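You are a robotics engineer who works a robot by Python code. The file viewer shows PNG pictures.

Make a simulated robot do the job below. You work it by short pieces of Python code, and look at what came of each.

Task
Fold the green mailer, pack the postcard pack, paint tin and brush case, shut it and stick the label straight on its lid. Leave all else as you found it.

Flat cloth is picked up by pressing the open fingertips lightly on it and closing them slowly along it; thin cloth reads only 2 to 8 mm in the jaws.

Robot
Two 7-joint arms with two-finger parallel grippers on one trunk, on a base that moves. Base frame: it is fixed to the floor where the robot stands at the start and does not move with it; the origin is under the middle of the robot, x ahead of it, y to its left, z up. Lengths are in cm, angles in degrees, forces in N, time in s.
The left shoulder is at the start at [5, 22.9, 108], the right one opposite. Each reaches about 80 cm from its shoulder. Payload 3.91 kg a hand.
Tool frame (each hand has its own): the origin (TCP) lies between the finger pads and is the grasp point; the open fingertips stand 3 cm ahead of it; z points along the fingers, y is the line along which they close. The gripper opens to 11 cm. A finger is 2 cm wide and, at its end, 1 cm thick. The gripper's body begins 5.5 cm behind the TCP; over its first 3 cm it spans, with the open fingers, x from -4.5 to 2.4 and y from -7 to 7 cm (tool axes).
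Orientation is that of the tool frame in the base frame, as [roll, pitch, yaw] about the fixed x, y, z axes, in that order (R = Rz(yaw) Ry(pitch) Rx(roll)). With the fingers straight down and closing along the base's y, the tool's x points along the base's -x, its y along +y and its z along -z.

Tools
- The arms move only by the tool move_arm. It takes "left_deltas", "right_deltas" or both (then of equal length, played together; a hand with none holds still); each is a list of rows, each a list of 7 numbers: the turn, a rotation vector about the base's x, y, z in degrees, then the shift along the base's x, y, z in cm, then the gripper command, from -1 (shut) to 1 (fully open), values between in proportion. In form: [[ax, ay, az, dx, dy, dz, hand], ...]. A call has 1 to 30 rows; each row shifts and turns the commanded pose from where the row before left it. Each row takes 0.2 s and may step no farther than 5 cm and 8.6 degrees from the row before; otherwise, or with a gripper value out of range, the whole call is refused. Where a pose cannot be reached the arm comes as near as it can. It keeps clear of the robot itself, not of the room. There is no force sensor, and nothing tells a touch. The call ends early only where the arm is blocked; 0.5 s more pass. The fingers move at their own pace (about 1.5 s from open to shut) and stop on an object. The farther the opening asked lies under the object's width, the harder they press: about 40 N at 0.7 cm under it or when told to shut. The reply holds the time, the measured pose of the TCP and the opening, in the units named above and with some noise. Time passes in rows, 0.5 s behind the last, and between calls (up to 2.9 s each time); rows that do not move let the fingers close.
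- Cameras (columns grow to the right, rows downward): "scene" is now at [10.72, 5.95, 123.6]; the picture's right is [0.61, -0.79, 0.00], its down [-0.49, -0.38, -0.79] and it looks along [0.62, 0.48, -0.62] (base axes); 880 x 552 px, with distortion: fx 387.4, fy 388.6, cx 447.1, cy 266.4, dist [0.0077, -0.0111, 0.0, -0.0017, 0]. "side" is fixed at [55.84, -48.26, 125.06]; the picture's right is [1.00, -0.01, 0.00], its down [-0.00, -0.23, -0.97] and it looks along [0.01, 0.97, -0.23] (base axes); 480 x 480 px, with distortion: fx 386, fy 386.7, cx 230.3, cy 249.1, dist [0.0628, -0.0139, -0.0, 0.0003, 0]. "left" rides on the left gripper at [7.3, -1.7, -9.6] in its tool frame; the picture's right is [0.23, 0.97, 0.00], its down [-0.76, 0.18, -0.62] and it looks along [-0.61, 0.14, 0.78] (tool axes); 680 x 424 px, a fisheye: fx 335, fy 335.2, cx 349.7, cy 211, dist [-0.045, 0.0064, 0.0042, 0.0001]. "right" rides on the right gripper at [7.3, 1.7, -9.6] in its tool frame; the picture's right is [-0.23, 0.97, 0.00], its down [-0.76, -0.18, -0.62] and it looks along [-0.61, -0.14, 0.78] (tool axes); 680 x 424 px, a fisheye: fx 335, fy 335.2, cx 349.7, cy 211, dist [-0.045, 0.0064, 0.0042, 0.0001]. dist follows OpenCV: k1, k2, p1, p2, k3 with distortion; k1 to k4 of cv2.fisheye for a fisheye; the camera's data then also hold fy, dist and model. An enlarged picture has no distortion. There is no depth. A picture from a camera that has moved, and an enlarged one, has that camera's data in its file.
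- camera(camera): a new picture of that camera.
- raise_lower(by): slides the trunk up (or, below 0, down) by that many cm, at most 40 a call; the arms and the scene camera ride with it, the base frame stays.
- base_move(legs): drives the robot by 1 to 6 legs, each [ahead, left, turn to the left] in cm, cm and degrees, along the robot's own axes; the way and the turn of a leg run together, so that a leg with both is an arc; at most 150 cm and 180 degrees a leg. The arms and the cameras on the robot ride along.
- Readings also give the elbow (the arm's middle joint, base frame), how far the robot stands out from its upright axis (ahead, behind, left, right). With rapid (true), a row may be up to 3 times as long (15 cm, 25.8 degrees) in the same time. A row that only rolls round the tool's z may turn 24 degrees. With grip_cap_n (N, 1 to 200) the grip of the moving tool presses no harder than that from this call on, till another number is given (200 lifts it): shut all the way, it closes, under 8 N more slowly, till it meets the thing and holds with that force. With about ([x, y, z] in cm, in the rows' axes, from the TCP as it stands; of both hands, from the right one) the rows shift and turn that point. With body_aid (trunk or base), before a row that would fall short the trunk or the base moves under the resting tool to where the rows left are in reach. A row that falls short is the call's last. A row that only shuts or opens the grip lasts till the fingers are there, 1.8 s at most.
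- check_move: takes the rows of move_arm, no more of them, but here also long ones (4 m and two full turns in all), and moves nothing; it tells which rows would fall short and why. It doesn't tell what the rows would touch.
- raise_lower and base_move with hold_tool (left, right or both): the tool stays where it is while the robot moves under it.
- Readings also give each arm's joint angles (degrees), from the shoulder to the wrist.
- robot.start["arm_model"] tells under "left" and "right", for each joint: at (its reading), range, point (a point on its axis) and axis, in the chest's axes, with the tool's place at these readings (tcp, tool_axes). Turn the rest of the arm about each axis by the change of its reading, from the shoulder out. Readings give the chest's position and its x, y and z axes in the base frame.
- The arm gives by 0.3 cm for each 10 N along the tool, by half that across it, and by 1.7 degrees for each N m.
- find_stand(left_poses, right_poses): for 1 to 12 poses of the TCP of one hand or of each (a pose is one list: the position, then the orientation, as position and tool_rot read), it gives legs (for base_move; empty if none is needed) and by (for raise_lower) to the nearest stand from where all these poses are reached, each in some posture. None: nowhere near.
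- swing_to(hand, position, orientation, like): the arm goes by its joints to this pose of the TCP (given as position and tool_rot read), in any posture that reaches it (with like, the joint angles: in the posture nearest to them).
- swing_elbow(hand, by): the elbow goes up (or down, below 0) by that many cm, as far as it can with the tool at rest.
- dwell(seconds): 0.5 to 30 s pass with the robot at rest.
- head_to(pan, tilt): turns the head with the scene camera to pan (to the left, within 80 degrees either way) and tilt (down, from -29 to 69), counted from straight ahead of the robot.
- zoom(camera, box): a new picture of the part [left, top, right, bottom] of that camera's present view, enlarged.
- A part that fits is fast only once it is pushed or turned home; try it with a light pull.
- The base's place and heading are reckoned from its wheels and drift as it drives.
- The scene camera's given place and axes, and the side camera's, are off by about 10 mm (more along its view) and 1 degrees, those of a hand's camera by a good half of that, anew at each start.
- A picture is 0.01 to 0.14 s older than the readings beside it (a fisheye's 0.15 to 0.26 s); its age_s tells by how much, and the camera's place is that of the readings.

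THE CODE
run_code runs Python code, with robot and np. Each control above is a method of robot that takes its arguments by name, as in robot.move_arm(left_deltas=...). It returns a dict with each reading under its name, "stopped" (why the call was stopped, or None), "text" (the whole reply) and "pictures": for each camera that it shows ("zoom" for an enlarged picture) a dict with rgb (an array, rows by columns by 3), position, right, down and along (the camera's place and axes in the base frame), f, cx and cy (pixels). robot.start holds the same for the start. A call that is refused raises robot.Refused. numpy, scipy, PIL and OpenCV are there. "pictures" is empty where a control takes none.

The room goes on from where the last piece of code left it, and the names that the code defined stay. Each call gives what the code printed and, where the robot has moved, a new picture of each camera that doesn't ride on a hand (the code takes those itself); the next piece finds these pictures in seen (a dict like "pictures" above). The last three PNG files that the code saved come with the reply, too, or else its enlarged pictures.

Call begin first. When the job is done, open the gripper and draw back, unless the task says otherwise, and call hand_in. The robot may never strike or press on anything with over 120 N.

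Request:
begin()

```text
The code runs in /workdir/runs/start0.
t: 0.0
left_position: [31.44, 43.17, 99.05]
left_tool_rot: [180.0, -0.1, 179.9]
left_grip_width: 11.01
left_joint angles: [28.2, 105.0, -17.3, 118.3, 107.1, -93.7, 23.1]
left_elbow: [3.26, 52.83, 115.35]
right_position: [28.49, 4.39, 104.22]
right_tool_rot: [-180.0, -0.1, 180.0]
right_grip_width: 11.01
right_joint angles: [100.8, 4.6, -70.3, 107.9, 107.2, -105.7, 107.7]
right_elbow: [35.31, -23.32, 114.23]
trunk travel left (down, up): [-30.0, 20.3]
robot x, y, heading: [0.22, 0.17, 0.1]
stands out: [41.6, 29.5, 59.7, 29.9]
chest position: [-0.02, -0.06, 108.07]
chest axes: [[1.0, 0.0, 0.0], [0.0, 1.0, 0.0], [0.0, 0.0, 1.0]]
head pan, tilt: [37.4, 38.2]
at 0 s; pictures: scene, side
```

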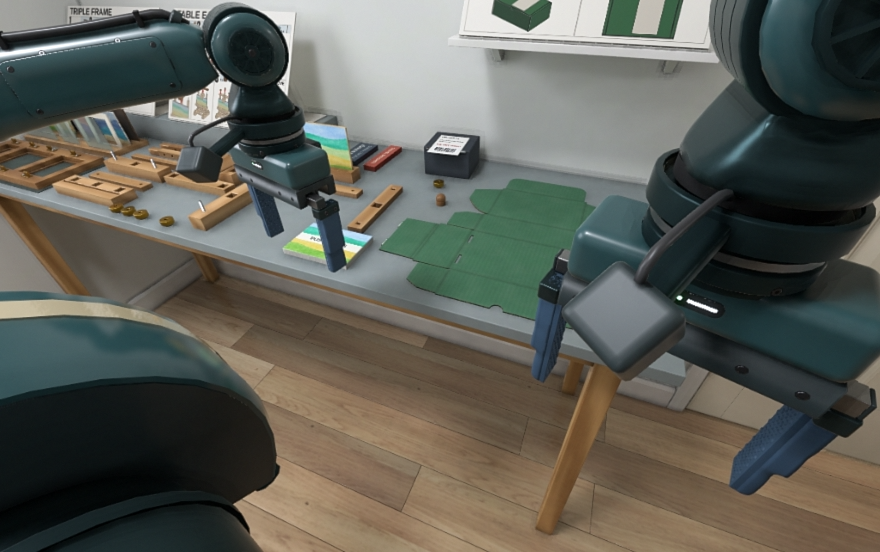

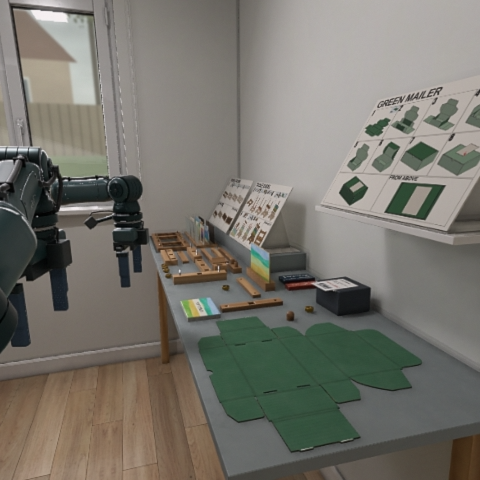

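```python
from PIL import Image
print(robot.start.keys())
print(robot.start['arm_model'])
r=robot.zoom(camera='side',box=[310,70,480,240])
Image.fromarray(r['pictures']['zoom']['rgb']).save('a.png')
r=robot.zoom(camera='side',box=[170,240,430,480])
Image.fromarray(r['pictures']['zoom']['rgb']).save('b.png')
r=robot.zoom(camera='scene',box=[270,110,620,340])
Image.fromarray(r['pictures']['zoom']['rgb']).save('c.png')
print(r['text'])
print({k:(v if k!='rgb' else v.shape) for k,v in r['pictures']['zoom'].items()})
```

```text
dict_keys(['stopped', 'text', 't', 'left_position', 'left_tool_rot', 'left_grip_width', 'left_joint angles', 'left_elbow', 'right_position', 'right_tool_rot', 'right_grip_width', 'right_joint angles', 'right_elbow', 'trunk travel left (down, up)', 'robot x, y, heading', 'stands out', 'chest position', 'chest axes', 'head pan, tilt', 'pictures', 'arm_model'])
{'left': {'at': [28.17, 104.96, -17.34, 118.3, 107.08, -93.72, 23.07], 'range': [[-66.0, 170.0], [-23.0, 147.0], [-147.0, 147.0], [2.0, 144.0], [-164.0, 164.0], [-115.0, 115.0], [-172.0, 172.0]], 'point': [[5.0, 16.46, 0.0], [5.0, 22.9, 0.0], [3.87, 31.88, 2.12], [3.18, 53.0, 7.45], [12.71, 51.03, 8.66], [31.44, 43.07, 10.0], [31.45, 43.07, 4.5]], 'axis': [[0.0, -1.0, 0.0], [0.8816, 0.0, 0.472], [0.1218, -0.9661, -0.2275], [0.1726, 0.2464, -0.9537], [-0.9184, 0.3903, -0.0654], [-0.3911, -0.9204, -0.0005], [-0.0006, -0.0003, 1.0]], 'slides': [False, False, False, False, False, False, False], 'tcp': [31.45, 43.08, -9.0], 'tool_axes': [[-1.0, -0.0008, -0.0006], [-0.0008, 1.0, 0.0003], [0.0006, 0.0003, -1.0]]}, 'right': {'at': [100.83, 4.59, -70.3, 107.95, 107.19, -105.7, 107.66], 'range': [[-66.0, 170.0], [-23.0, 147.0], [-147.0, 147.0], [2.0, 144.0], [-164.0, 164.0], [-115.0, 115.0], [-172.0, 172.0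]], 'point': [[5.0, -16.46, 0.0], [5.0, -22.9, 0.0], [14.11, -23.64, 1.74], [35.37, -23.5, 6.5], [34.44, -14.27, 9.66], [28.5, 4.44, 15.19], [28.5, 4.45, 9.69]], 'axis': [[0.0, -1.0, 0.0], [0.1878, 0.0, -0.9822], [0.979, -0.08, 0.1872], [-0.2034, -0.3361, 0.9196], [-0.2915, 0.9174, 0.2708], [0.953, 0.3028, 0.0], [-0.0001, 0.0002, -1.0]], 'slides': [False, False, False, False, False, False, False], 'tcp': [28.49, 4.45, -3.81], 'tool_axes': [[-1.0, 0.0006, 0.0001], [0.0006, 1.0, 0.0002], [-0.0001, 0.0002, -1.0]]}}
2.39 times; it has an f, cx and cy of its own
{'position': array([ 10.72,   5.95, 123.6 ]), 'right': array([ 0.6067, -0.7949,  0.    ]), 'down': array([-0.4915, -0.3751, -0.7859]), 'along': array([ 0.6247,  0.4769, -0.6183]), 'f': 926.6, 'cx': 443.9, 'cy': 372.9, 'age_s': 0.038, 'rgb': (548, 880, 3)}
at 0 s; pictures: a.png, b.png, c.png
```

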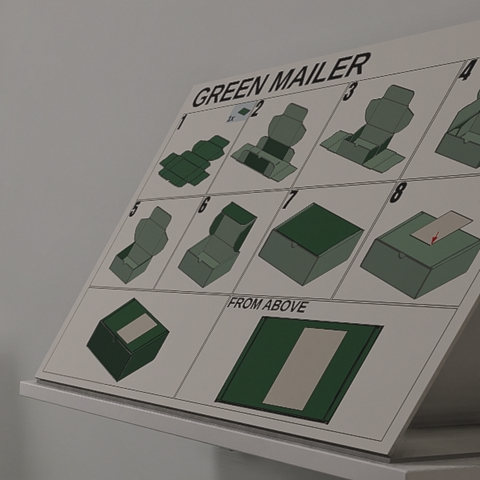

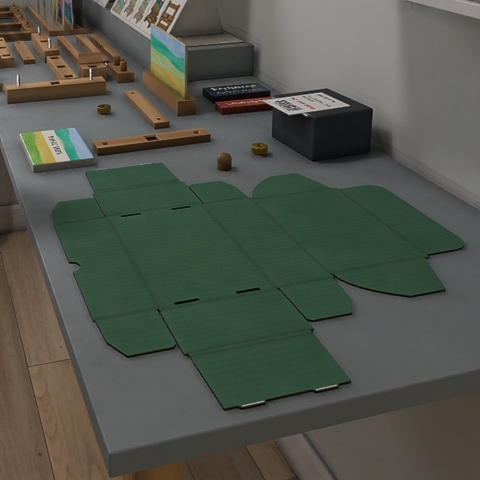

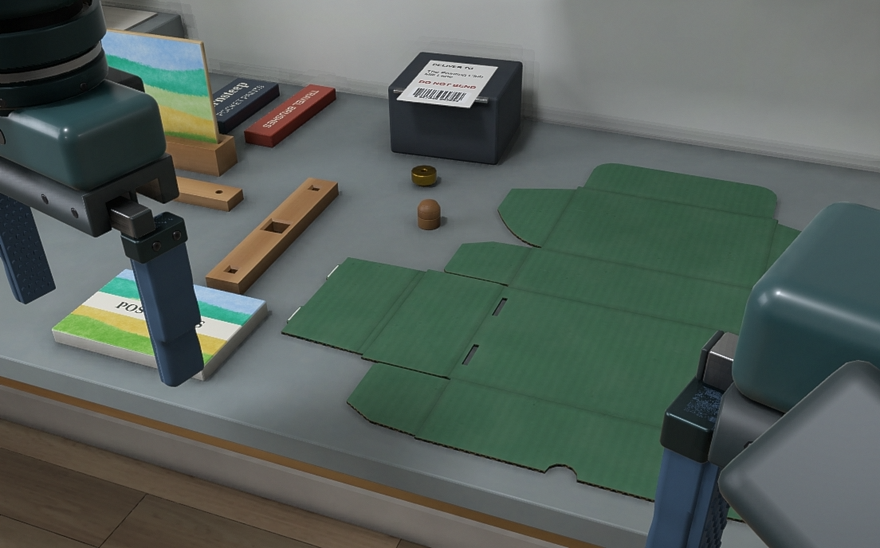

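```python
r=robot.head_to(pan=20,tilt=5)
print(r['text'])
print(r['pictures'].keys())
```

```text
t: 1.4
left_position: [31.44, 43.17, 99.05]
left_tool_rot: [180.0, -0.1, 179.9]
left_grip_width: 11.01
left_joint angles: [28.2, 105.0, -17.3, 118.3, 107.1, -93.7, 23.1]
left_elbow: [3.26, 52.83, 115.35]
right_position: [28.49, 4.39, 104.22]
right_tool_rot: [-180.0, -0.1, 180.0]
right_grip_width: 11.01
right_joint angles: [100.8, 4.6, -70.3, 107.9, 107.2, -105.7, 107.7]
right_elbow: [35.31, -23.32, 114.23]
trunk travel left (down, up): [-30.0, 20.3]
robot x, y, heading: [0.22, 0.17, 0.1]
stands out: [41.6, 29.5, 59.7, 29.9]
chest position: [-0.02, -0.06, 108.07]
chest axes: [[1.0, 0.0, 0.0], [0.0, 1.0, 0.0], [0.0, 0.0, 1.0]]
head pan, tilt: [20.0, 5.0]
dict_keys([])
at 1 s; pictures: scene, side
```

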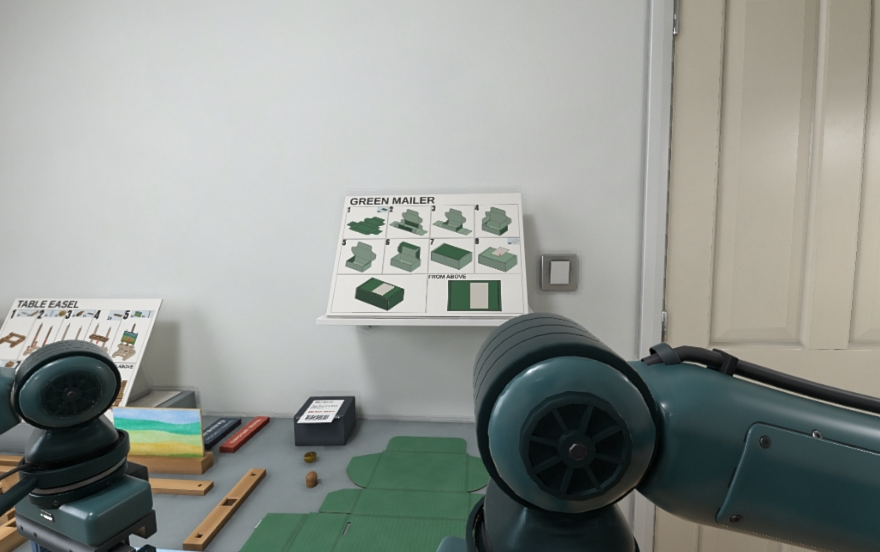

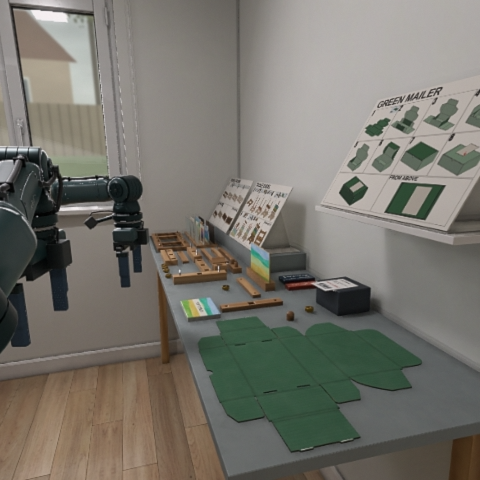

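```python
def zm(cam,box,name):
    r=robot.zoom(camera=cam,box=box)
    p=r['pictures']['zoom']
    Image.fromarray(p['rgb']).save(name)
    return p
zm('scene',[335,190,440,280],'a.png')
zm('scene',[425,190,530,280],'b.png')
zm('scene',[330,262,530,322],'c.png')
```

```text
at 1 s; pictures: a.png, b.png, c.png
```

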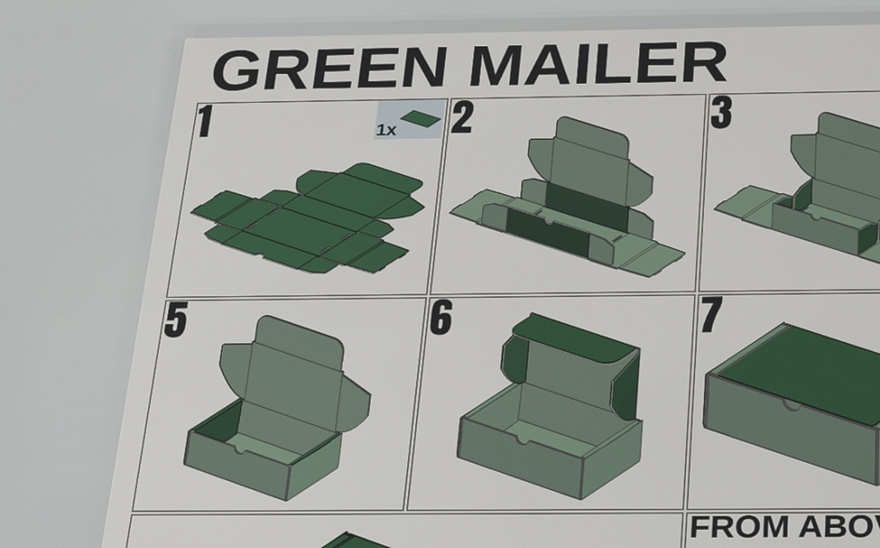

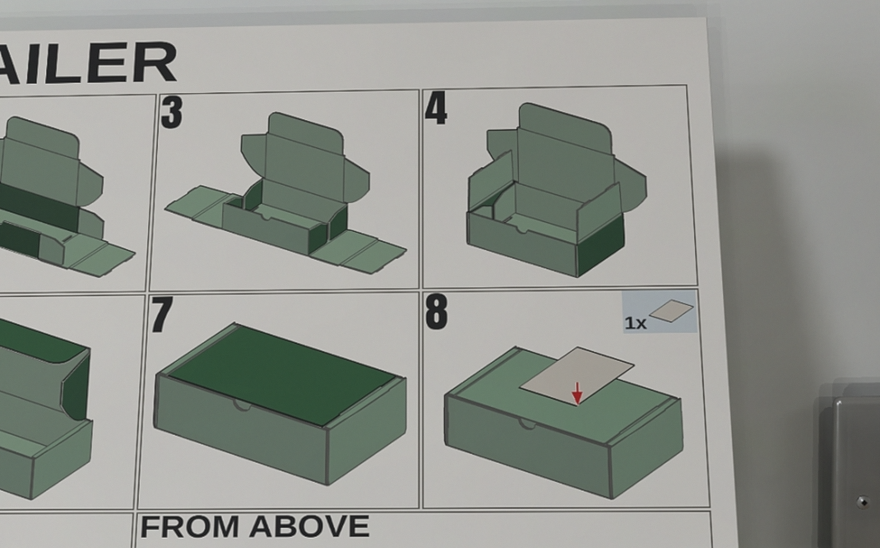

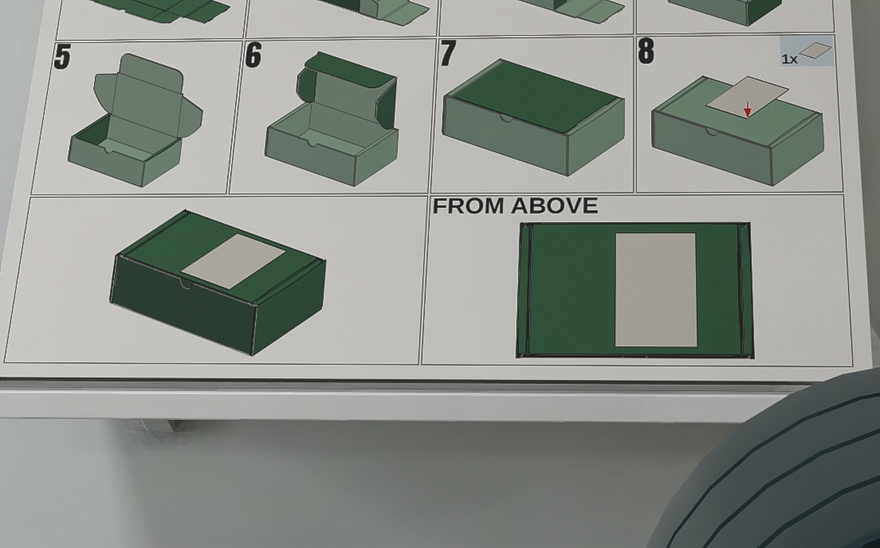

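```python
zm('scene',[340,203,435,243],'a.png')
zm('scene',[428,200,523,243],'b.png')
zm('scene',[335,236,435,278],'c.png')
```

```text
at 1 s; pictures: a.png, b.png, c.png
```

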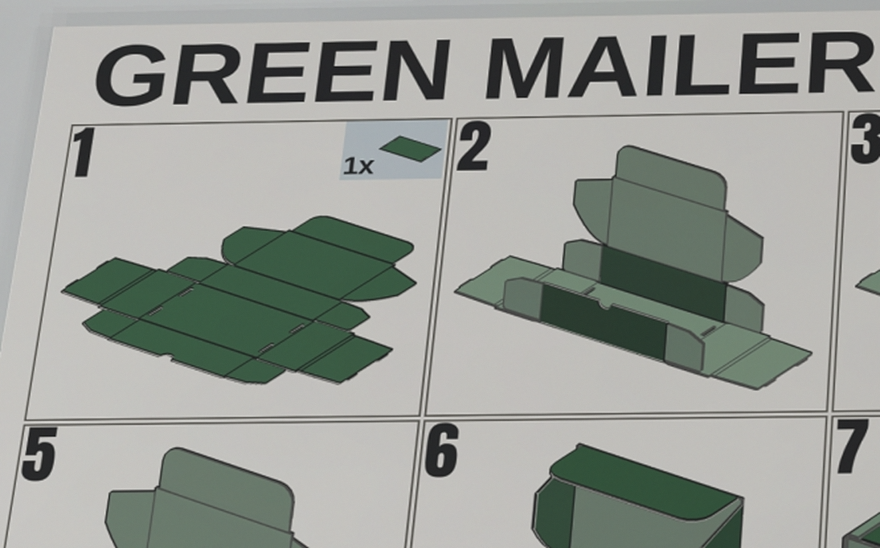

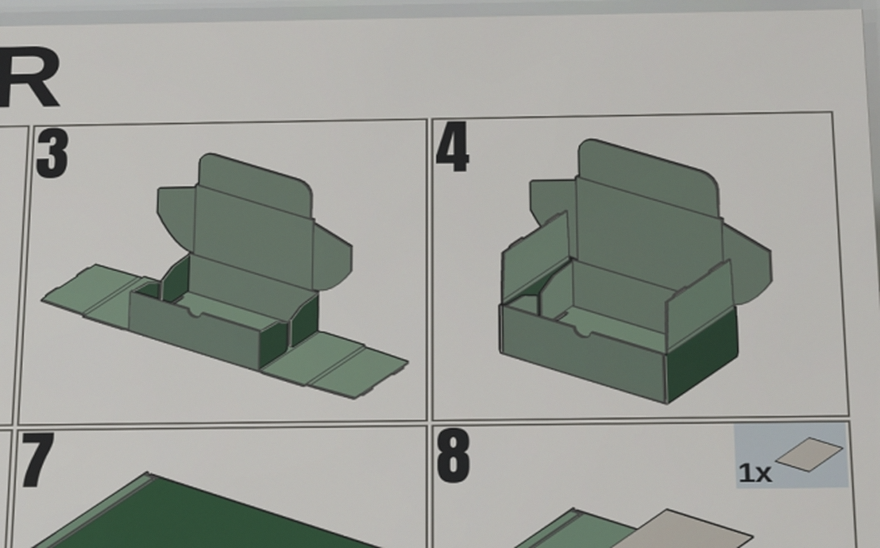

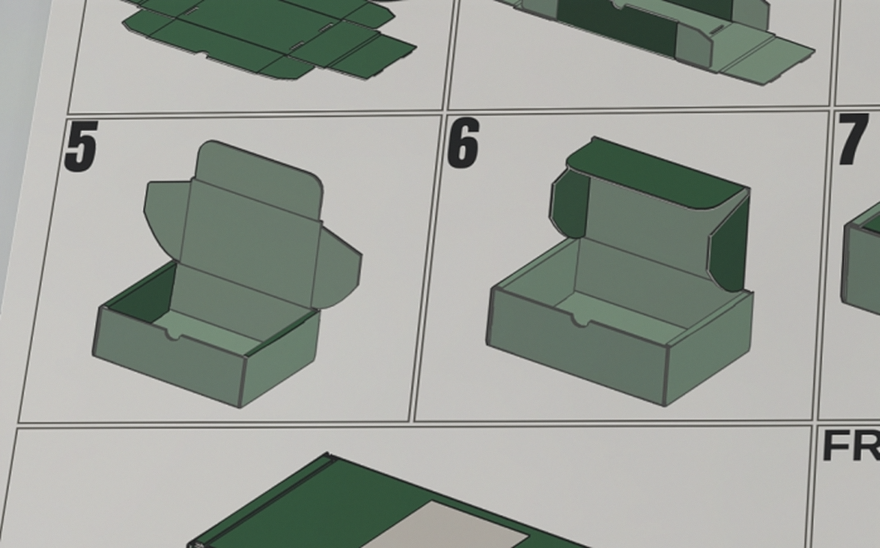

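```python
import cv2, pickle
from scipy.spatial.transform import Rotation as Rot
np.set_printoptions(precision=2,suppress=True,linewidth=150)
for k,p in robot.start['pictures'].items():
    print(k,{a:(b if a!='rgb' else b.shape) for a,b in p.items()})
rl=robot.camera(camera='left'); rr=robot.camera(camera='right')
for r in (rl,rr):
    for k,p in r['pictures'].items():
        print(k,{a:(b if a!='rgb' else b.shape) for a,b in p.items()})
        Image.fromarray(p['rgb']).save(k+'.png')
print(rl['text'])
```

```text
scene {'position': array([ 10.72,   5.95, 123.6 ]), 'right': array([ 0.61, -0.79,  0.  ]), 'down': array([-0.49, -0.38, -0.79]), 'along': array([ 0.62,  0.48, -0.62]), 'f': 387.4, 'cx': 447.1, 'cy': 266.4, 'fy': 388.6, 'dist': array([ 0.01, -0.01,  0.  , -0.  ,  0.  ]), 'model': 'radial', 'age_s': 0.038, 'rgb': (552, 880, 3)}
right {'position': array([ 21.32,   6.14, 113.74]), 'right': array([ 0.23,  0.97, -0.  ]), 'down': array([ 0.76, -0.18,  0.62]), 'along': array([ 0.61, -0.14, -0.78]), 'f': 335.0, 'cx': 349.7, 'cy': 211.0, 'fy': 335.2, 'dist': array([-0.04,  0.01,  0.  ,  0.  ]), 'model': 'fisheye', 'age_s': 0.174, 'rgb': (424, 680, 3)}
left {'position': array([ 24.16,  41.33, 108.46]), 'right': array([-0.23,  0.97,  0.  ]), 'down': array([0.76, 0.18, 0.62]), 'along': array([ 0.61,  0.14, -0.78]), 'f': 335.0, 'cx': 349.7, 'cy': 211.0, 'fy': 335.2, 'dist': array([-0.04,  0.01,  0.  ,  0.  ]), 'model': 'fisheye', 'age_s': 0.177, 'rgb': (424, 680, 3)}
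side {'position': array([ 55.84, -48.26, 125.06]), 'right': array([ 1.  , -0.01,  0.  ]), 'down': array([-0.  , -0.23, -0.97]), 'along': array([ 0.01,  0.97, -0.23]), 'f': 386.0, 'cx': 230.3, 'cy': 249.1, 'fy': 386.7, 'dist': array([ 0.06, -0.01, -0.  ,  0.  ,  0.  ]), 'model': 'radial', 'age_s': 0.081, 'rgb': (480, 480, 3)}
left {'position': array([ 24.16,  41.33, 108.46]), 'right': array([-0.23,  0.97,  0.  ]), 'down': array([0.76, 0.18, 0.62]), 'along': array([ 0.61,  0.14, -0.78]), 'f': 335.0, 'cx': 349.7, 'cy': 211.0, 'fy': 335.2, 'dist': array([-0.04,  0.01,  0.  ,  0.  ]), 'model': 'fisheye', 'age_s': 0.194, 'rgb': (424, 680, 3)}
right {'position': array([ 21.32,   6.14, 113.74]), 'right': array([ 0.23,  0.97, -0.  ]), 'down': array([ 0.76, -0.18,  0.62]), 'along': array([ 0.61, -0.14, -0.78]), 'f': 335.0, 'cx': 349.7, 'cy': 211.0, 'fy': 335.2, 'dist': array([-0.04,  0.01,  0.  ,  0.  ]), 'model': 'fisheye', 'age_s': 0.192, 'rgb': (424, 680, 3)}
taken
at 1 s; pictures: left.png, right.png
```

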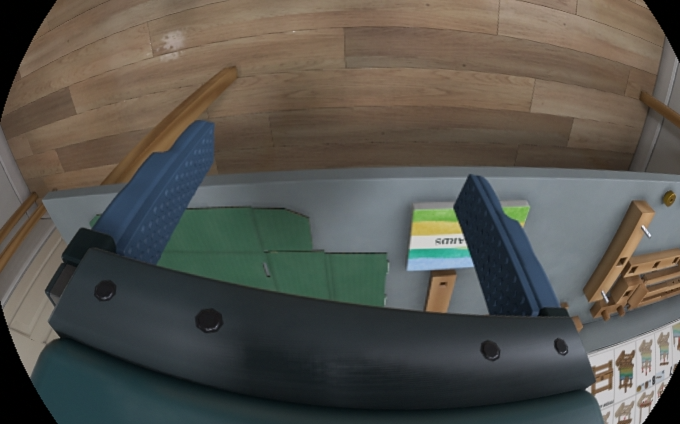

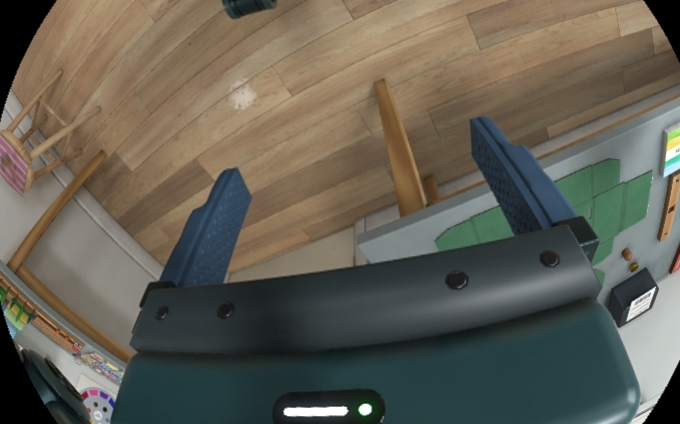

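```python
def Kmat(p):
    return np.array([[p['f'],0,p['cx']],[0,p.get('fy',p['f']),p['cy']],[0,0,1.]])
def camR(p):
    return np.array([p['right'],p['down'],p['along']],float).T
def ray(p,u,v):
    K=Kmat(p); pt=np.array([[[u,v]]],float)
    m=p.get('model')
    if m=='fisheye':
        xd=(u-p['cx'])/K[0,0]; yd=(v-p['cy'])/K[1,1]; td=np.hypot(xd,yd); k=p['dist']; th=td
        for _ in range(20):
            f=th*(1+k[0]*th**2+k[1]*th**4+k[2]*th**6+k[3]*th**8)-td
            th-=f/(1+3*k[0]*th**2+5*k[1]*th**4+7*k[2]*th**6+9*k[3]*th**8)
        d=np.array([np.sin(th)*xd/max(td,1e-9),np.sin(th)*yd/max(td,1e-9),np.cos(th)])
    elif m=='radial':
        x,y=cv2.undistortPoints(pt,K,np.array(p['dist'],float))[0,0]; d=np.array([x,y,1])
    else:
        d=np.array([(u-p['cx'])/K[0,0],(v-p['cy'])/K[1,1],1])
    d=camR(p)@d
    return np.array(p['position'],float), d/np.linalg.norm(d)
def proj(p,P):
    P=np.atleast_2d(np.array(P,float)); X=(P-np.array(p['position']))@camR(p); K=Kmat(p); m=p.get('model')
    if m=='fisheye':
        r=np.hypot(X[:,0],X[:,1]); th=np.arctan2(r,X[:,2]); k=p['dist']
        td=th*(1+k[0]*th**2+k[1]*th**4+k[2]*th**6+k[3]*th**8); s=td/np.maximum(r,1e-9)
        x=X[:,0]*s; y=X[:,1]*s
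    else:
        x=X[:,0]/X[:,2]; y=X[:,1]/X[:,2]
        if m=='radial':
            k1,k2,p1,p2,k3=p['dist']; r2=x*x+y*y; f=1+k1*r2+k2*r2**2+k3*r2**3
            x,y=x*f+2*p1*x*y+p2*(r2+2*x*x), y*f+p1*(r2+2*y*y)+2*p2*x*y
    return np.stack([K[0,0]*x+K[0,2],K[1,1]*y+K[1,2]],1)
def onz(p,u,v,z):
    o,d=ray(p,u,v); return o+d*(z-o[2])/d[2]
def tri(*obs):
    A=np.zeros((3,3)); b=np.zeros(3); rs=[ray(*o) for o in obs]
    for o,d in rs:
        M=np.eye(3)-np.outer(d,d); A+=M; b+=M@o
    P=np.linalg.solve(A,b)
    return P,[round(float(np.linalg.norm(np.cross(P-o,d))),2) for o,d in rs]
S0=robot.start['pictures']['scene']; SD=robot.start['pictures']['side']; L0=rl['pictures']['left']
print(tri((S0,380,250),(SD,217,321),(L0,388,253)))
print(tri((S0,440,201),(SD,290,316)))
print(tri((S0,283,250),(SD,180,301),(L0,529,201)))
print(tri((S0,407,279),(SD,198,343),(L0,310,218)))
for uv in [(226,478),(480,422),(151,237),(291,452),(360,437),(422,363)]:
    print(uv,onz(SD,*uv,75))
```

```text
(array([52.31, 53.39, 79.72]), [0.84, 1.1, 0.65])
(array([73.98, 56.34, 80.14]), [0.61, 0.61])
(array([40.28, 67.67, 80.24]), [0.61, 1.12, 0.68])
(array([48.36, 42.82, 79.54]), [0.6, 0.32, 0.44])
(226, 478) [55.68  4.91 75.  ]
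(480, 422) [104.83  18.76  75.  ]
(151, 237) [  6.26 201.64  75.  ]
(291, 452) [67.03 10.4  75.  ]
(360, 437) [80.32 14.17 75.  ]
(422, 363) [104.68  40.61  75.  ]
at 1 s; pictures: none, as the robot has not moved
```

```python
from PIL import ImageDraw
def rect(p,z,x0,x1,y0,y1,s=8,name=None,T=None,grid=5):
    # top view: up = +x, left = +y ; T optional (origin, yaw) frame
    H=int((x1-x0)*s); W=int((y1-y0)*s)
    xs=x1-(np.arange(H)+.5)/s; ys=y1-(np.arange(W)+.5)/s
    X,Y=np.meshgrid(xs,ys,indexing='ij')
    P=np.stack([X.ravel(),Y.ravel(),np.full(X.size,z)],1)
    if T is not None: P=T(P)
    uv=proj(p,P).astype(np.float32)
    behind=((P-np.array(p['position']))@np.array(p['along']))<0.01
    uv[behind]=-10
    im=cv2.remap(p['rgb'],uv[:,0].reshape(H,W),uv[:,1].reshape(H,W),cv2.INTER_CUBIC)
    I=Image.fromarray(im); d=ImageDraw.Draw(I,'RGBA')
    if grid:
        for x in np.arange(np.ceil(x0/grid)*grid,x1,grid):
            d.line([(0,(x1-x)*s),(W,(x1-x)*s)],fill=(255,255,0,60)); d.text((2,(x1-x)*s),'%g'%x,fill=(255,255,0,255))
        for y in np.arange(np.ceil(y0/grid)*grid,y1,grid):
            d.line([((y1-y)*s,0),((y1-y)*s,H)],fill=(255,255,0,60)); d.text(((y1-y)*s+2,2),'%g'%y,fill=(255,255,0,255))
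    if name: I.save(name)
    return I
rect(SD,79.5,30,110,-10,100,name='a.png')
rect(S0,79.5,30,110,-10,100,name='b.png')
```

```text
at 1 s; pictures: a.png, b.png
```

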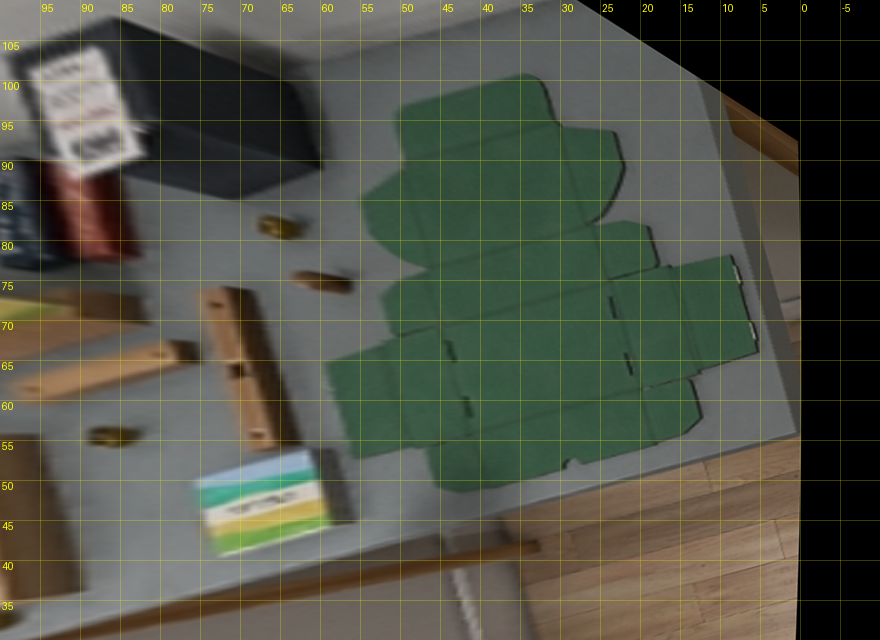

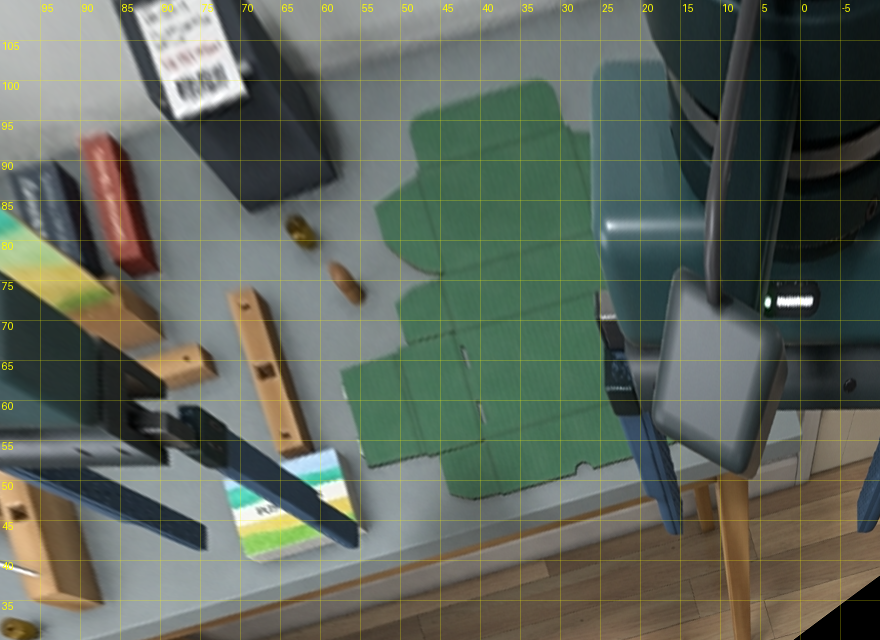

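```python
print(onz(S0,547,531,0), onz(S0,600,370,72), onz(S0,572,392,0))
r=robot.head_to(pan=0,tilt=69)
```

```text
[58.63  7.65  0.  ] [56.43  9.86 72.  ] [104.47  19.99   0.  ]
at 3 s; pictures: scene, side
```

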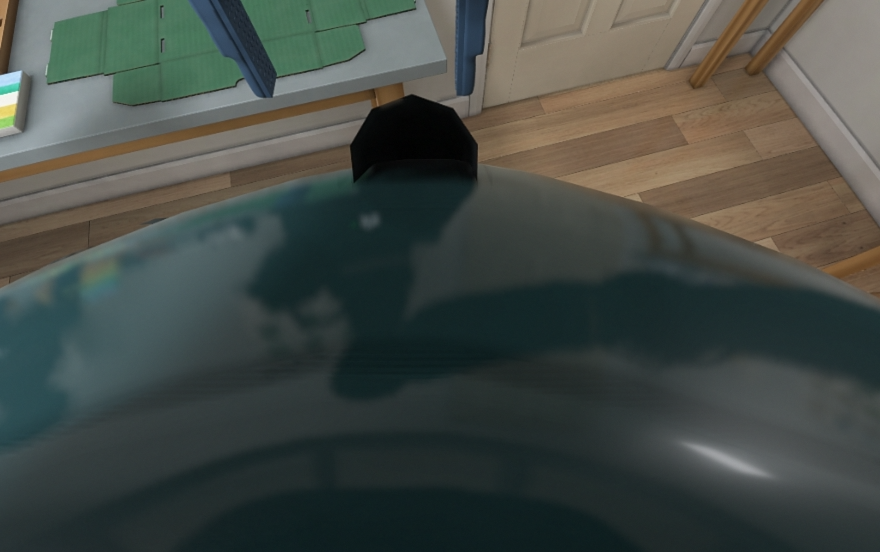

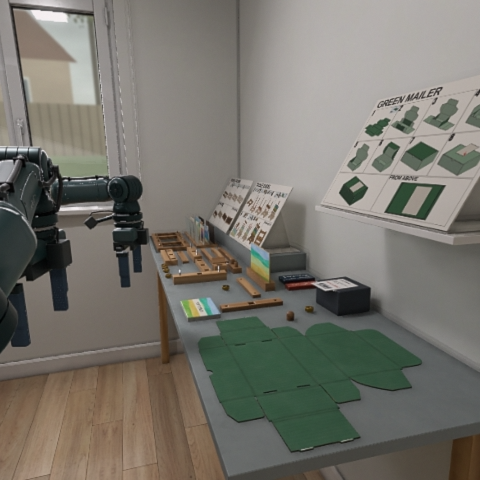

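```python
ST={}
def upd(r):
    for k,v in r.items():
        if k not in('pictures','text'): ST[k]=v
    return r
def Rm(rpy): return Rot.from_euler('xyz',rpy,degrees=True)
def pose(h): return np.array(ST[h+'_position'],float), Rm(ST[h+'_tool_rot'])
upd(r)
GR={'left':1.0,'right':1.0}
def show():
    for h in('left','right'):
        print(h,ST[h+'_position'],ST[h+'_tool_rot'],'w',ST[h+'_grip_width'],'q',ST[h+'_joint angles'],'elb',ST[h+'_elbow'])
    print('t',ST['t'],'base',ST['robot x, y, heading'],'chest',ST['chest position'],'stopped',ST['stopped'])
r=upd(robot.swing_to(hand='right',position=[30,-35,104],orientation=[180,0,180],like=[28.2,105,-17.3,118.3,107.1,-93.7,23.1]))
show(); print(ST['stands out'])
```

```text
left [31.43, 43.17, 99.05] [180.0, -0.1, 179.9] w 11.01 q [28.4, 104.8, -17.5, 118.3, 107.0, -93.8, 23.1] elb [3.26, 52.83, 115.35]
right [29.95, -35.11, 104.15] [-179.8, -0.2, 179.9] w 11.01 q [11.5, 120.6, 4.6, 125.4, 124.2, -86.2, 32.2] elb [3.95, -49.77, 123.83]
t 7.6 base [0.22, 0.17, 0.1] chest [-0.03, -0.06, 108.12] stopped None
[35.9, 29.5, 59.7, 56.9]
at 8 s; pictures: scene, side
```

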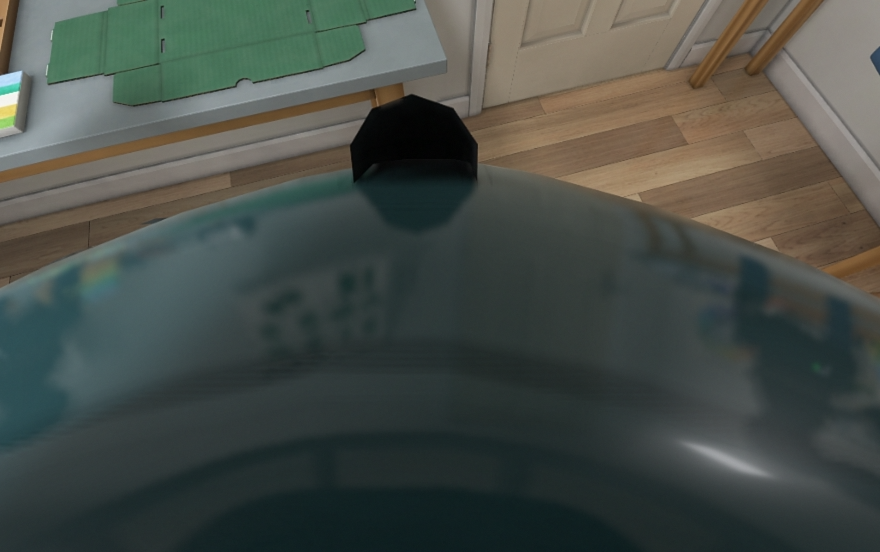

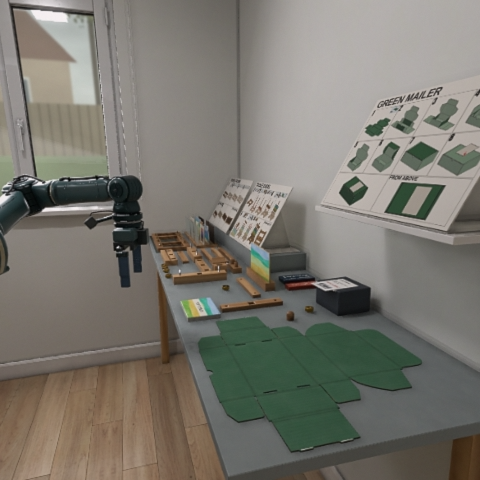

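```python
r=upd(robot.base_move(legs=[[13,18,0],[0,0,15]]))
show()
r=upd(robot.head_to(pan=0,tilt=42))
```

```text
left [32.52, 68.3, 98.95] [-179.9, 0.0, -165.2] w 11.01 q [28.4, 104.8, -17.5, 118.3, 107.0, -93.8, 23.1] elb [2.93, 70.52, 115.5]
right [51.04, -7.58, 104.09] [-179.9, -0.1, -165.2] w 11.01 q [11.5, 120.5, 4.6, 125.3, 124.1, -86.2, 32.2] elb [29.38, -28.16, 123.77]
t 11.0 base [12.82, 18.74, 14.8] chest [13.07, 18.61, 108.09] stopped None
at 12 s; pictures: scene, side
```

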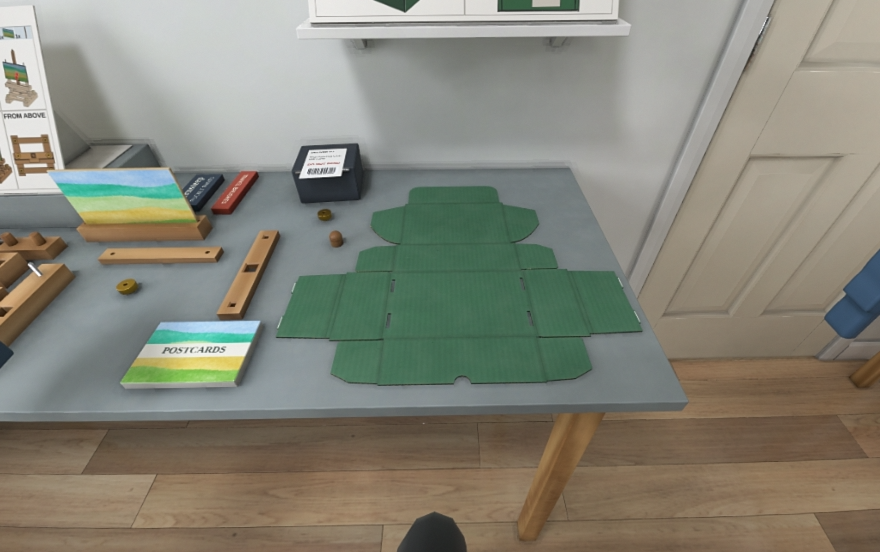

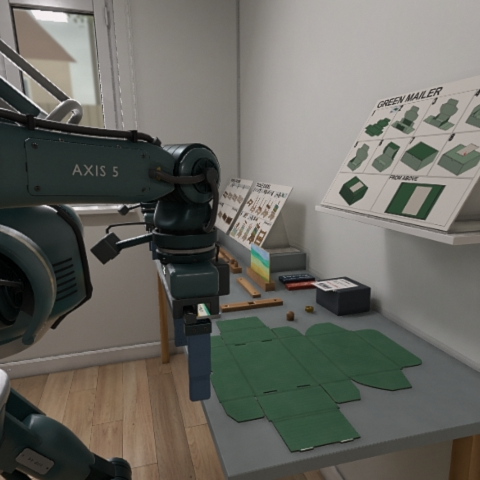

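```python
S1=seen['scene']
Z1=zm('scene',[265,175,655,400],'a.png')
Z2=zm('scene',[265,235,425,395],'b.png')
Z3=zm('scene',[170,130,380,260],'c.png')
```

```text
at 12 s; pictures: a.png, b.png, c.png
```

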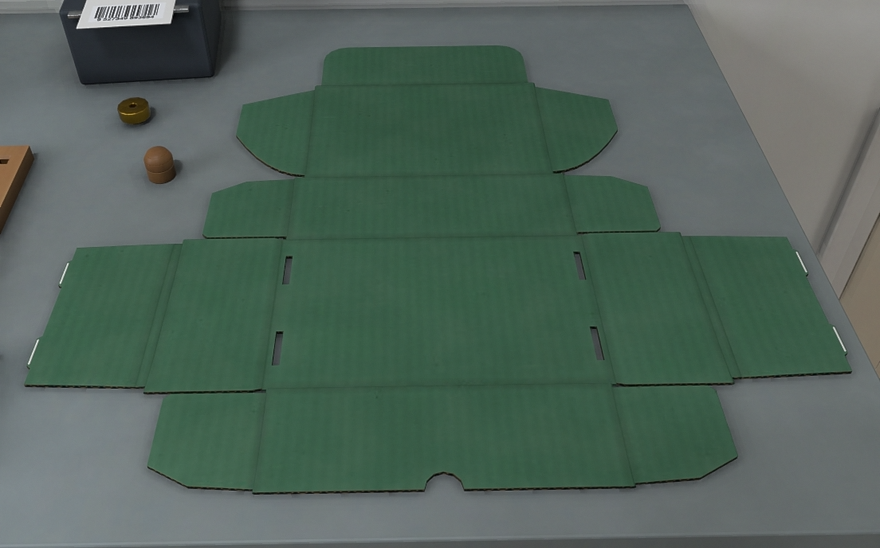

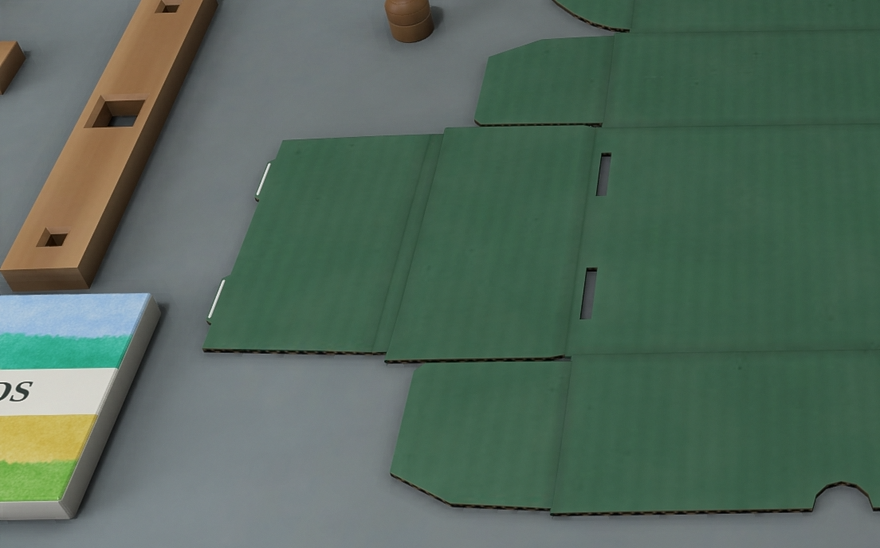

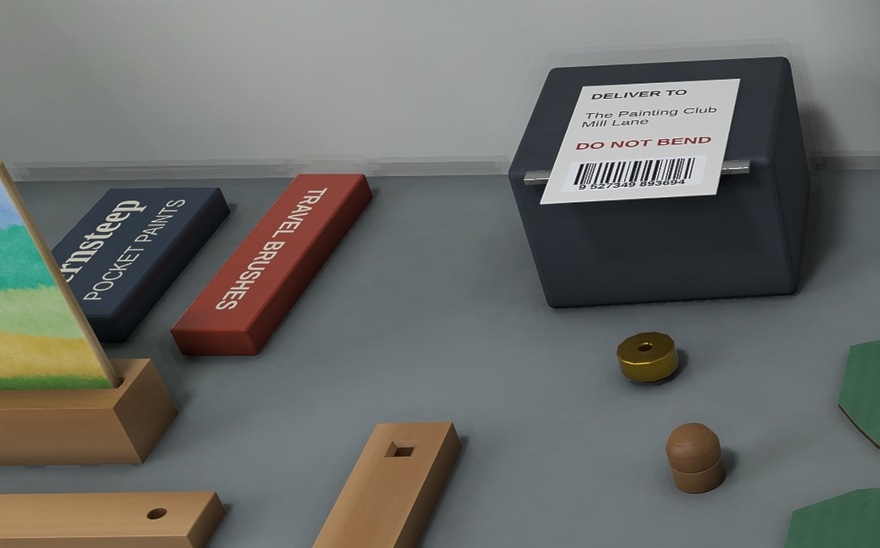

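```python
from scipy.spatial.transform import Slerp
YAW=15.0; ORG=np.array([65.5,32.0,79.5]); RW=Rot.from_euler('z',YAW,degrees=True)
def w2b(P): return RW.apply(np.array(P,float))+ORG
def b2w(P): return RW.inv().apply(np.array(P,float)-ORG)
def unit(v): v=np.array(v,float); return v/np.linalg.norm(v)
def ori(z,x=None,y=None):
    z=unit(z)
    if x is not None:
        x=np.array(x,float); x=unit(x-z*(x@z)); y=np.cross(z,x)
    else:
        y=np.array(y,float); y=unit(y-z*(y@z)); x=np.cross(y,z)
    return Rot.from_matrix(np.array([x,y,z]).T)
def rv(ax,deg): return Rot.from_rotvec(unit(ax)*np.radians(deg))
DOWN=ori([0,0,-1],x=[-1,0,0])
def wpose(h):
    p,R=pose(h); return b2w(p), RW.inv()*R
CMD={}
def sync(h=None):
    for k in ([h] if h else ['left','right']): CMD[k]=wpose(k)
sync()
def g2c(w): return float(np.clip(w/5.5-1,-1,1))
GW={'left':11.,'right':11.}
def seg(p0,R0,p1,R1,step=2.5,astep=6,n=None):
    p0=np.array(p0,float);p1=np.array(p1,float)
    d=(R1*R0.inv()).as_rotvec()
    if n is None: n=max(1,int(np.ceil(max(np.linalg.norm(p1-p0)/step,np.degrees(np.linalg.norm(d))/astep)-1e-9)))
    return [(p0+(p1-p0)*t, Rot.from_rotvec(d*t)*R0) for t in np.arange(1,n+1)/n]
def torows(h,path,start=None):
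    p,R=start or CMD[h]; rows=[]; w=GW[h]
    for e in path:
        if len(e)>2 and e[2] is not None: w=e[2]
        rows.append(list(np.degrees(RW.apply((e[1]*R.inv()).as_rotvec())))+list(RW.apply(np.array(e[0])-p))+[g2c(w)])
        p,R=np.array(e[0],float),e[1]
    return [[float(x) for x in r] for r in rows],w
LOG=[]
def play(left=None,right=None,quiet=False,**kw):
    paths={h:list(p) for h,p in(('left',left),('right',right)) if p}
    n=max(len(p) for p in paths.values())
    for h,p in paths.items(): p+= [p[-1]]*(n-len(p))
    for i in range(0,n,30):
        a={}; ws={}
        for h,p in paths.items(): a[h+'_deltas'],ws[h]=torows(h,p[i:i+30])
        r=upd(robot.move_arm(**a,**kw)); LOG.append(r['text'])
        for h,p in paths.items():
            e=p[i:i+30][-1]; CMD[h]=(np.array(e[0],float),e[1]); GW[h]=ws[h]
        if r['stopped']:
            print('STOPPED',r['stopped']); print(r['text']); sync(); raise RuntimeError('stopped')
    if not quiet:
        for h in paths: rep(h)
    return r
def err(h):
    p,R=wpose(h); return p-CMD[h][0], np.degrees((R*CMD[h][1].inv()).as_rotvec())
def rep(h):
    p,R=wpose(h); e,a=err(h)
    print(h,'p',p,'err',e,'rot err',a,'w',ST[h+'_grip_width'],'q',ST[h+'_joint angles'])
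def path(h,*wps,step=2.5,astep=6):
    p,R=CMD[h]; out=[]
    for w in wps:
        p1=np.array(w[0],float) if w[0] is not None else p
        R1=w[1] if len(w)>1 and w[1] is not None else R
        s=seg(p,R,p1,R1,step,astep)
        if len(w)>2: s=[e+(w[2],) for e in s]
        out+=s; p,R=p1,R1
    return out
def go(h,*wps,step=2.5,astep=6,**kw):
    return play(**{h:path(h,*wps,step=step,astep=astep)},**kw)
def grip(h,w,**kw):
    return play(**{h:[CMD[h]+(w,)]},**kw)
def chk(h,pth):
    rows,_=torows(h,pth)
    return robot.check_move(**{h+'_deltas':rows[:30]})['text']
def cam(c,name=None):
    p=robot.camera(camera=c)['pictures'][c]
    if name: Image.fromarray(p['rgb']).save(name)
    return p
for h in GW: rep(h)
go('right',([-10,-10,22],DOWN),step=4)
robot.dwell(seconds=0.5)
p=cam('right','a.png')
```

```text
left p [-22.48  43.6   19.44] err [0. 0. 0.] rot err [0. 0. 0.] w 11.01 q [28.4, 104.8, -17.5, 118.3, 107.0, -93.8, 23.1]
right p [-24.2  -34.48  24.59] err [0. 0. 0.] rot err [0. 0. 0.] w 11.01 q [11.5, 120.5, 4.6, 125.3, 124.1, -86.2, 32.2]
right p [-10.67 -11.18  22.04] err [-0.67 -1.18  0.04] rot err [ 0.2 -0.2 -0.3] w 11.01 q [-65.9, 146.7, 82.3, 100.6, 110.8, -91.9, 66.4]
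at 15 s; pictures: scene, side, a.png
```

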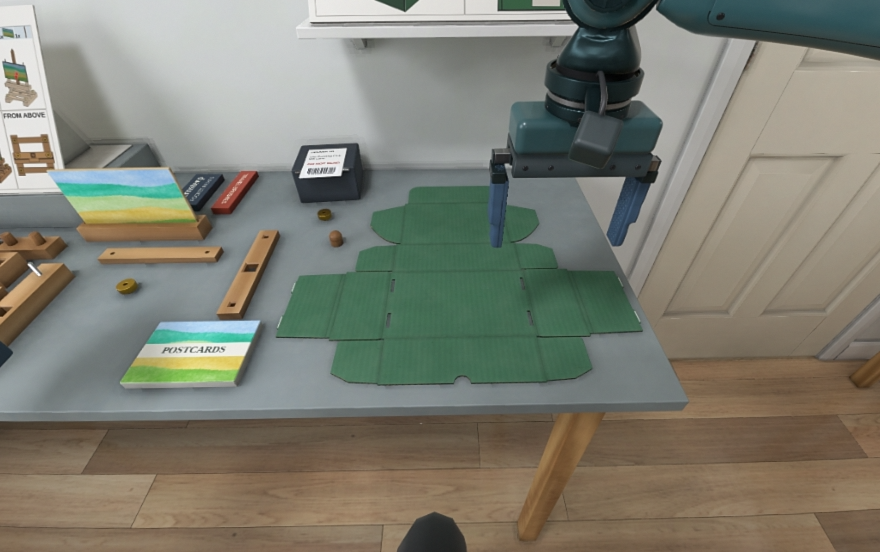

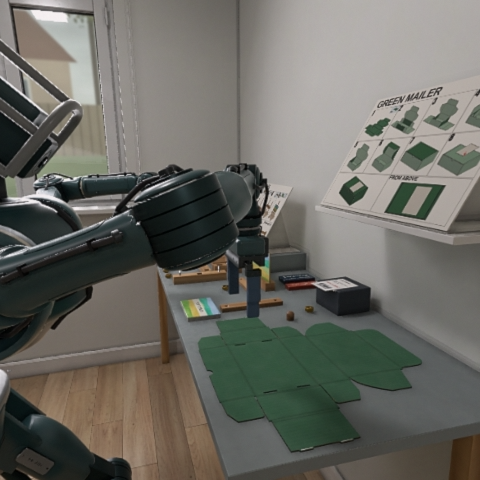

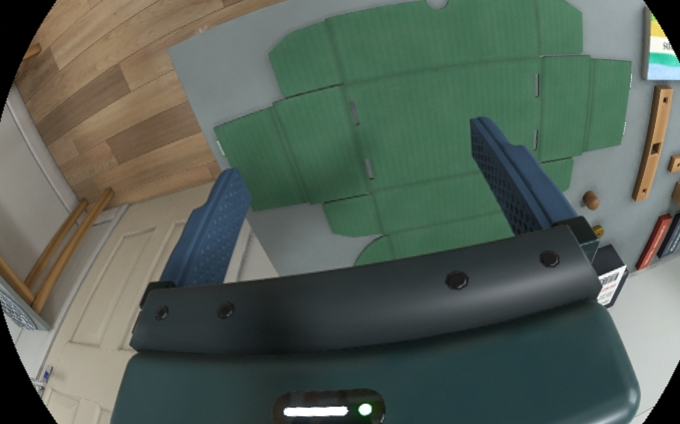

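```python
print(LOG[-1])
AM=robot.start['arm_model']
def fk_chest(h,q,full=False):
    m=AM[h]; R=np.eye(3); t=np.zeros(3); pts=[]; axs=[]
    for i in range(7):
        a=unit(m['axis'][i]); p=np.array(m['point'][i])
        pts.append(R@p+t); axs.append(R@a)
        Ri=Rot.from_rotvec(a*np.radians(q[i]-m['at'][i])).as_matrix()
        t=R@(p-Ri@p)+t; R=R@Ri
    P=R@np.array(m['tcp'])+t; Rt=R@np.array(m['tool_axes']).T
    return (P,Rt,np.array(pts),np.array(axs)) if full else (P,Rt)
def chest():
    C=np.array(ST['chest axes']).T; hd=ST['robot x, y, heading'][2]
    C=Rot.from_euler('z',hd,degrees=True).as_matrix()
    return b2w(ST['chest position']), RW.inv().as_matrix()@C
def fk(h,q,full=False,ch=None):
    c,C=ch or chest(); o=fk_chest(h,q,True)
    return (C@o[0]+c, C@o[1], o[2]@C.T+c, o[3]@C.T) if full else (C@o[0]+c,C@o[1])
print(chest(), ST['chest axes'])
for h in GW:
    o=fk(h,ST[h+'_joint angles'],True); print(o[0],wpose(h)[0]); print(o[2]); print(b2w(ST[h+'_elbow']))
    o=fk_chest(h,[0]*7,True); print(o)
```

```text
t: 14.5
left_position: [32.48, 68.3, 98.97]
left_tool_rot: [-179.9, 0.1, -165.2]
left_grip_width: 11.01
left_joint angles: [28.4, 104.8, -17.4, 118.3, 107.0, -93.9, 23.1]
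left_elbow: [2.34, 70.56, 115.46]
right_position: [58.09, 18.44, 101.54]
right_tool_rot: [179.8, 0.2, -165.3]
right_grip_width: 11.01
right_joint angles: [-65.9, 146.7, 82.3, 100.6, 110.8, -91.9, 66.4]
right_elbow: [51.63, -10.99, 118.82]
right hand out of reach, approached as far as the arm can: row 8 (row 8: joint 1, 2 at its end (1 is at the shoulder); short by 1.3 cm and 0.0 degrees)
right joints allow a turn about the tool's z of: [100.0, -230.0]
trunk travel left (down, up): [-30.0, 20.3]
robot x, y, heading: [12.82, 18.73, 14.8]
stands out: [48.0, 29.5, 59.7, 44.4]
chest position: [13.01, 18.54, 108.02]
chest axes: [[0.9667, 0.2559, 0.0003], [-0.2559, 0.9667, -0.0001], [-0.0004, 0.0, 1.0]]
head pan, tilt: [0.0, 41.9]
(array([-54.19,   0.58,  28.52]), array([[ 1.,  0.,  0.],
       [-0.,  1.,  0.],
       [ 0.,  0.,  1.]])) [[0.9667, 0.2559, 0.0003], [-0.2559, 0.9667, -0.0001], [-0.0004, 0.0, 1.0]]
[-22.58  43.55  19.55] [-22.5   43.61  19.47]
[[-49.13  17.03  28.52]
 [-49.11  23.47  28.52]
 [-50.2   32.46  30.61]
 [-50.81  53.59  35.89]
 [-41.29  51.58  37.13]
 [-22.6   43.54  38.55]
 [-22.59  43.54  33.05]]
[-51.03  53.59  35.96]
(array([  4.99,  22.9 , -79.99]), array([[-1., -0., -0.],
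       [-0.,  1.,  0.],
       [ 0.,  0., -1.]]), array([[  5.  ,  16.46,   0.  ],
       [  5.  ,  22.9 ,   0.  ],
       [  5.  ,  22.9 ,  -9.3 ],
       [  7.  ,  22.9 , -31.  ],
       [  5.  ,  22.89, -40.6 ],
       [  5.  ,  22.89, -60.99],
       [  5.01,  22.9 , -66.49]]), array([[ 0., -1.,  0.],
       [ 1.,  0., -0.],
       [ 0.,  0.,  1.],
       [ 0., -1.,  0.],
       [ 0.,  0.,  1.],
       [ 0., -1., -0.],
       [ 0., -0.,  1.]]))
[-10.73 -11.11  22.07] [-10.67 -11.18  22.04]
[[-49.24 -15.89  28.52]
 [-49.27 -22.33  28.52]
 [-42.19 -27.47  31.7 ]
 [-24.57 -37.78  39.3 ]
 [-18.99 -29.8   40.34]
 [-10.72 -11.17  41.07]
 [-10.72 -11.14  35.57]]
[-24.52 -37.94  39.32]
(array([  5.  , -22.91, -79.99]), array([[-1.,  0., -0.],
       [ 0.,  1., -0.],
       [ 0., -0., -1.]]), array([[  5.  , -16.46,   0.  ],
       [  5.  , -22.9 ,   0.  ],
       [  5.  , -22.9 ,  -9.3 ],
       [  7.  , -22.9 , -31.  ],
       [  5.  , -22.9 , -40.59],
       [  5.  , -22.9 , -60.99],
       [  5.01, -22.91, -66.49]]), array([[ 0., -1.,  0.],
       [-1.,  0.,  0.],
       [-0.,  0., -1.],
       [-0., -1.,  0.],
       [-0., -0., -1.],
       [-0., -1.,  0.],
       [-0., -0., -1.]]))
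at 15 s; pictures: none, as the robot has not moved
```

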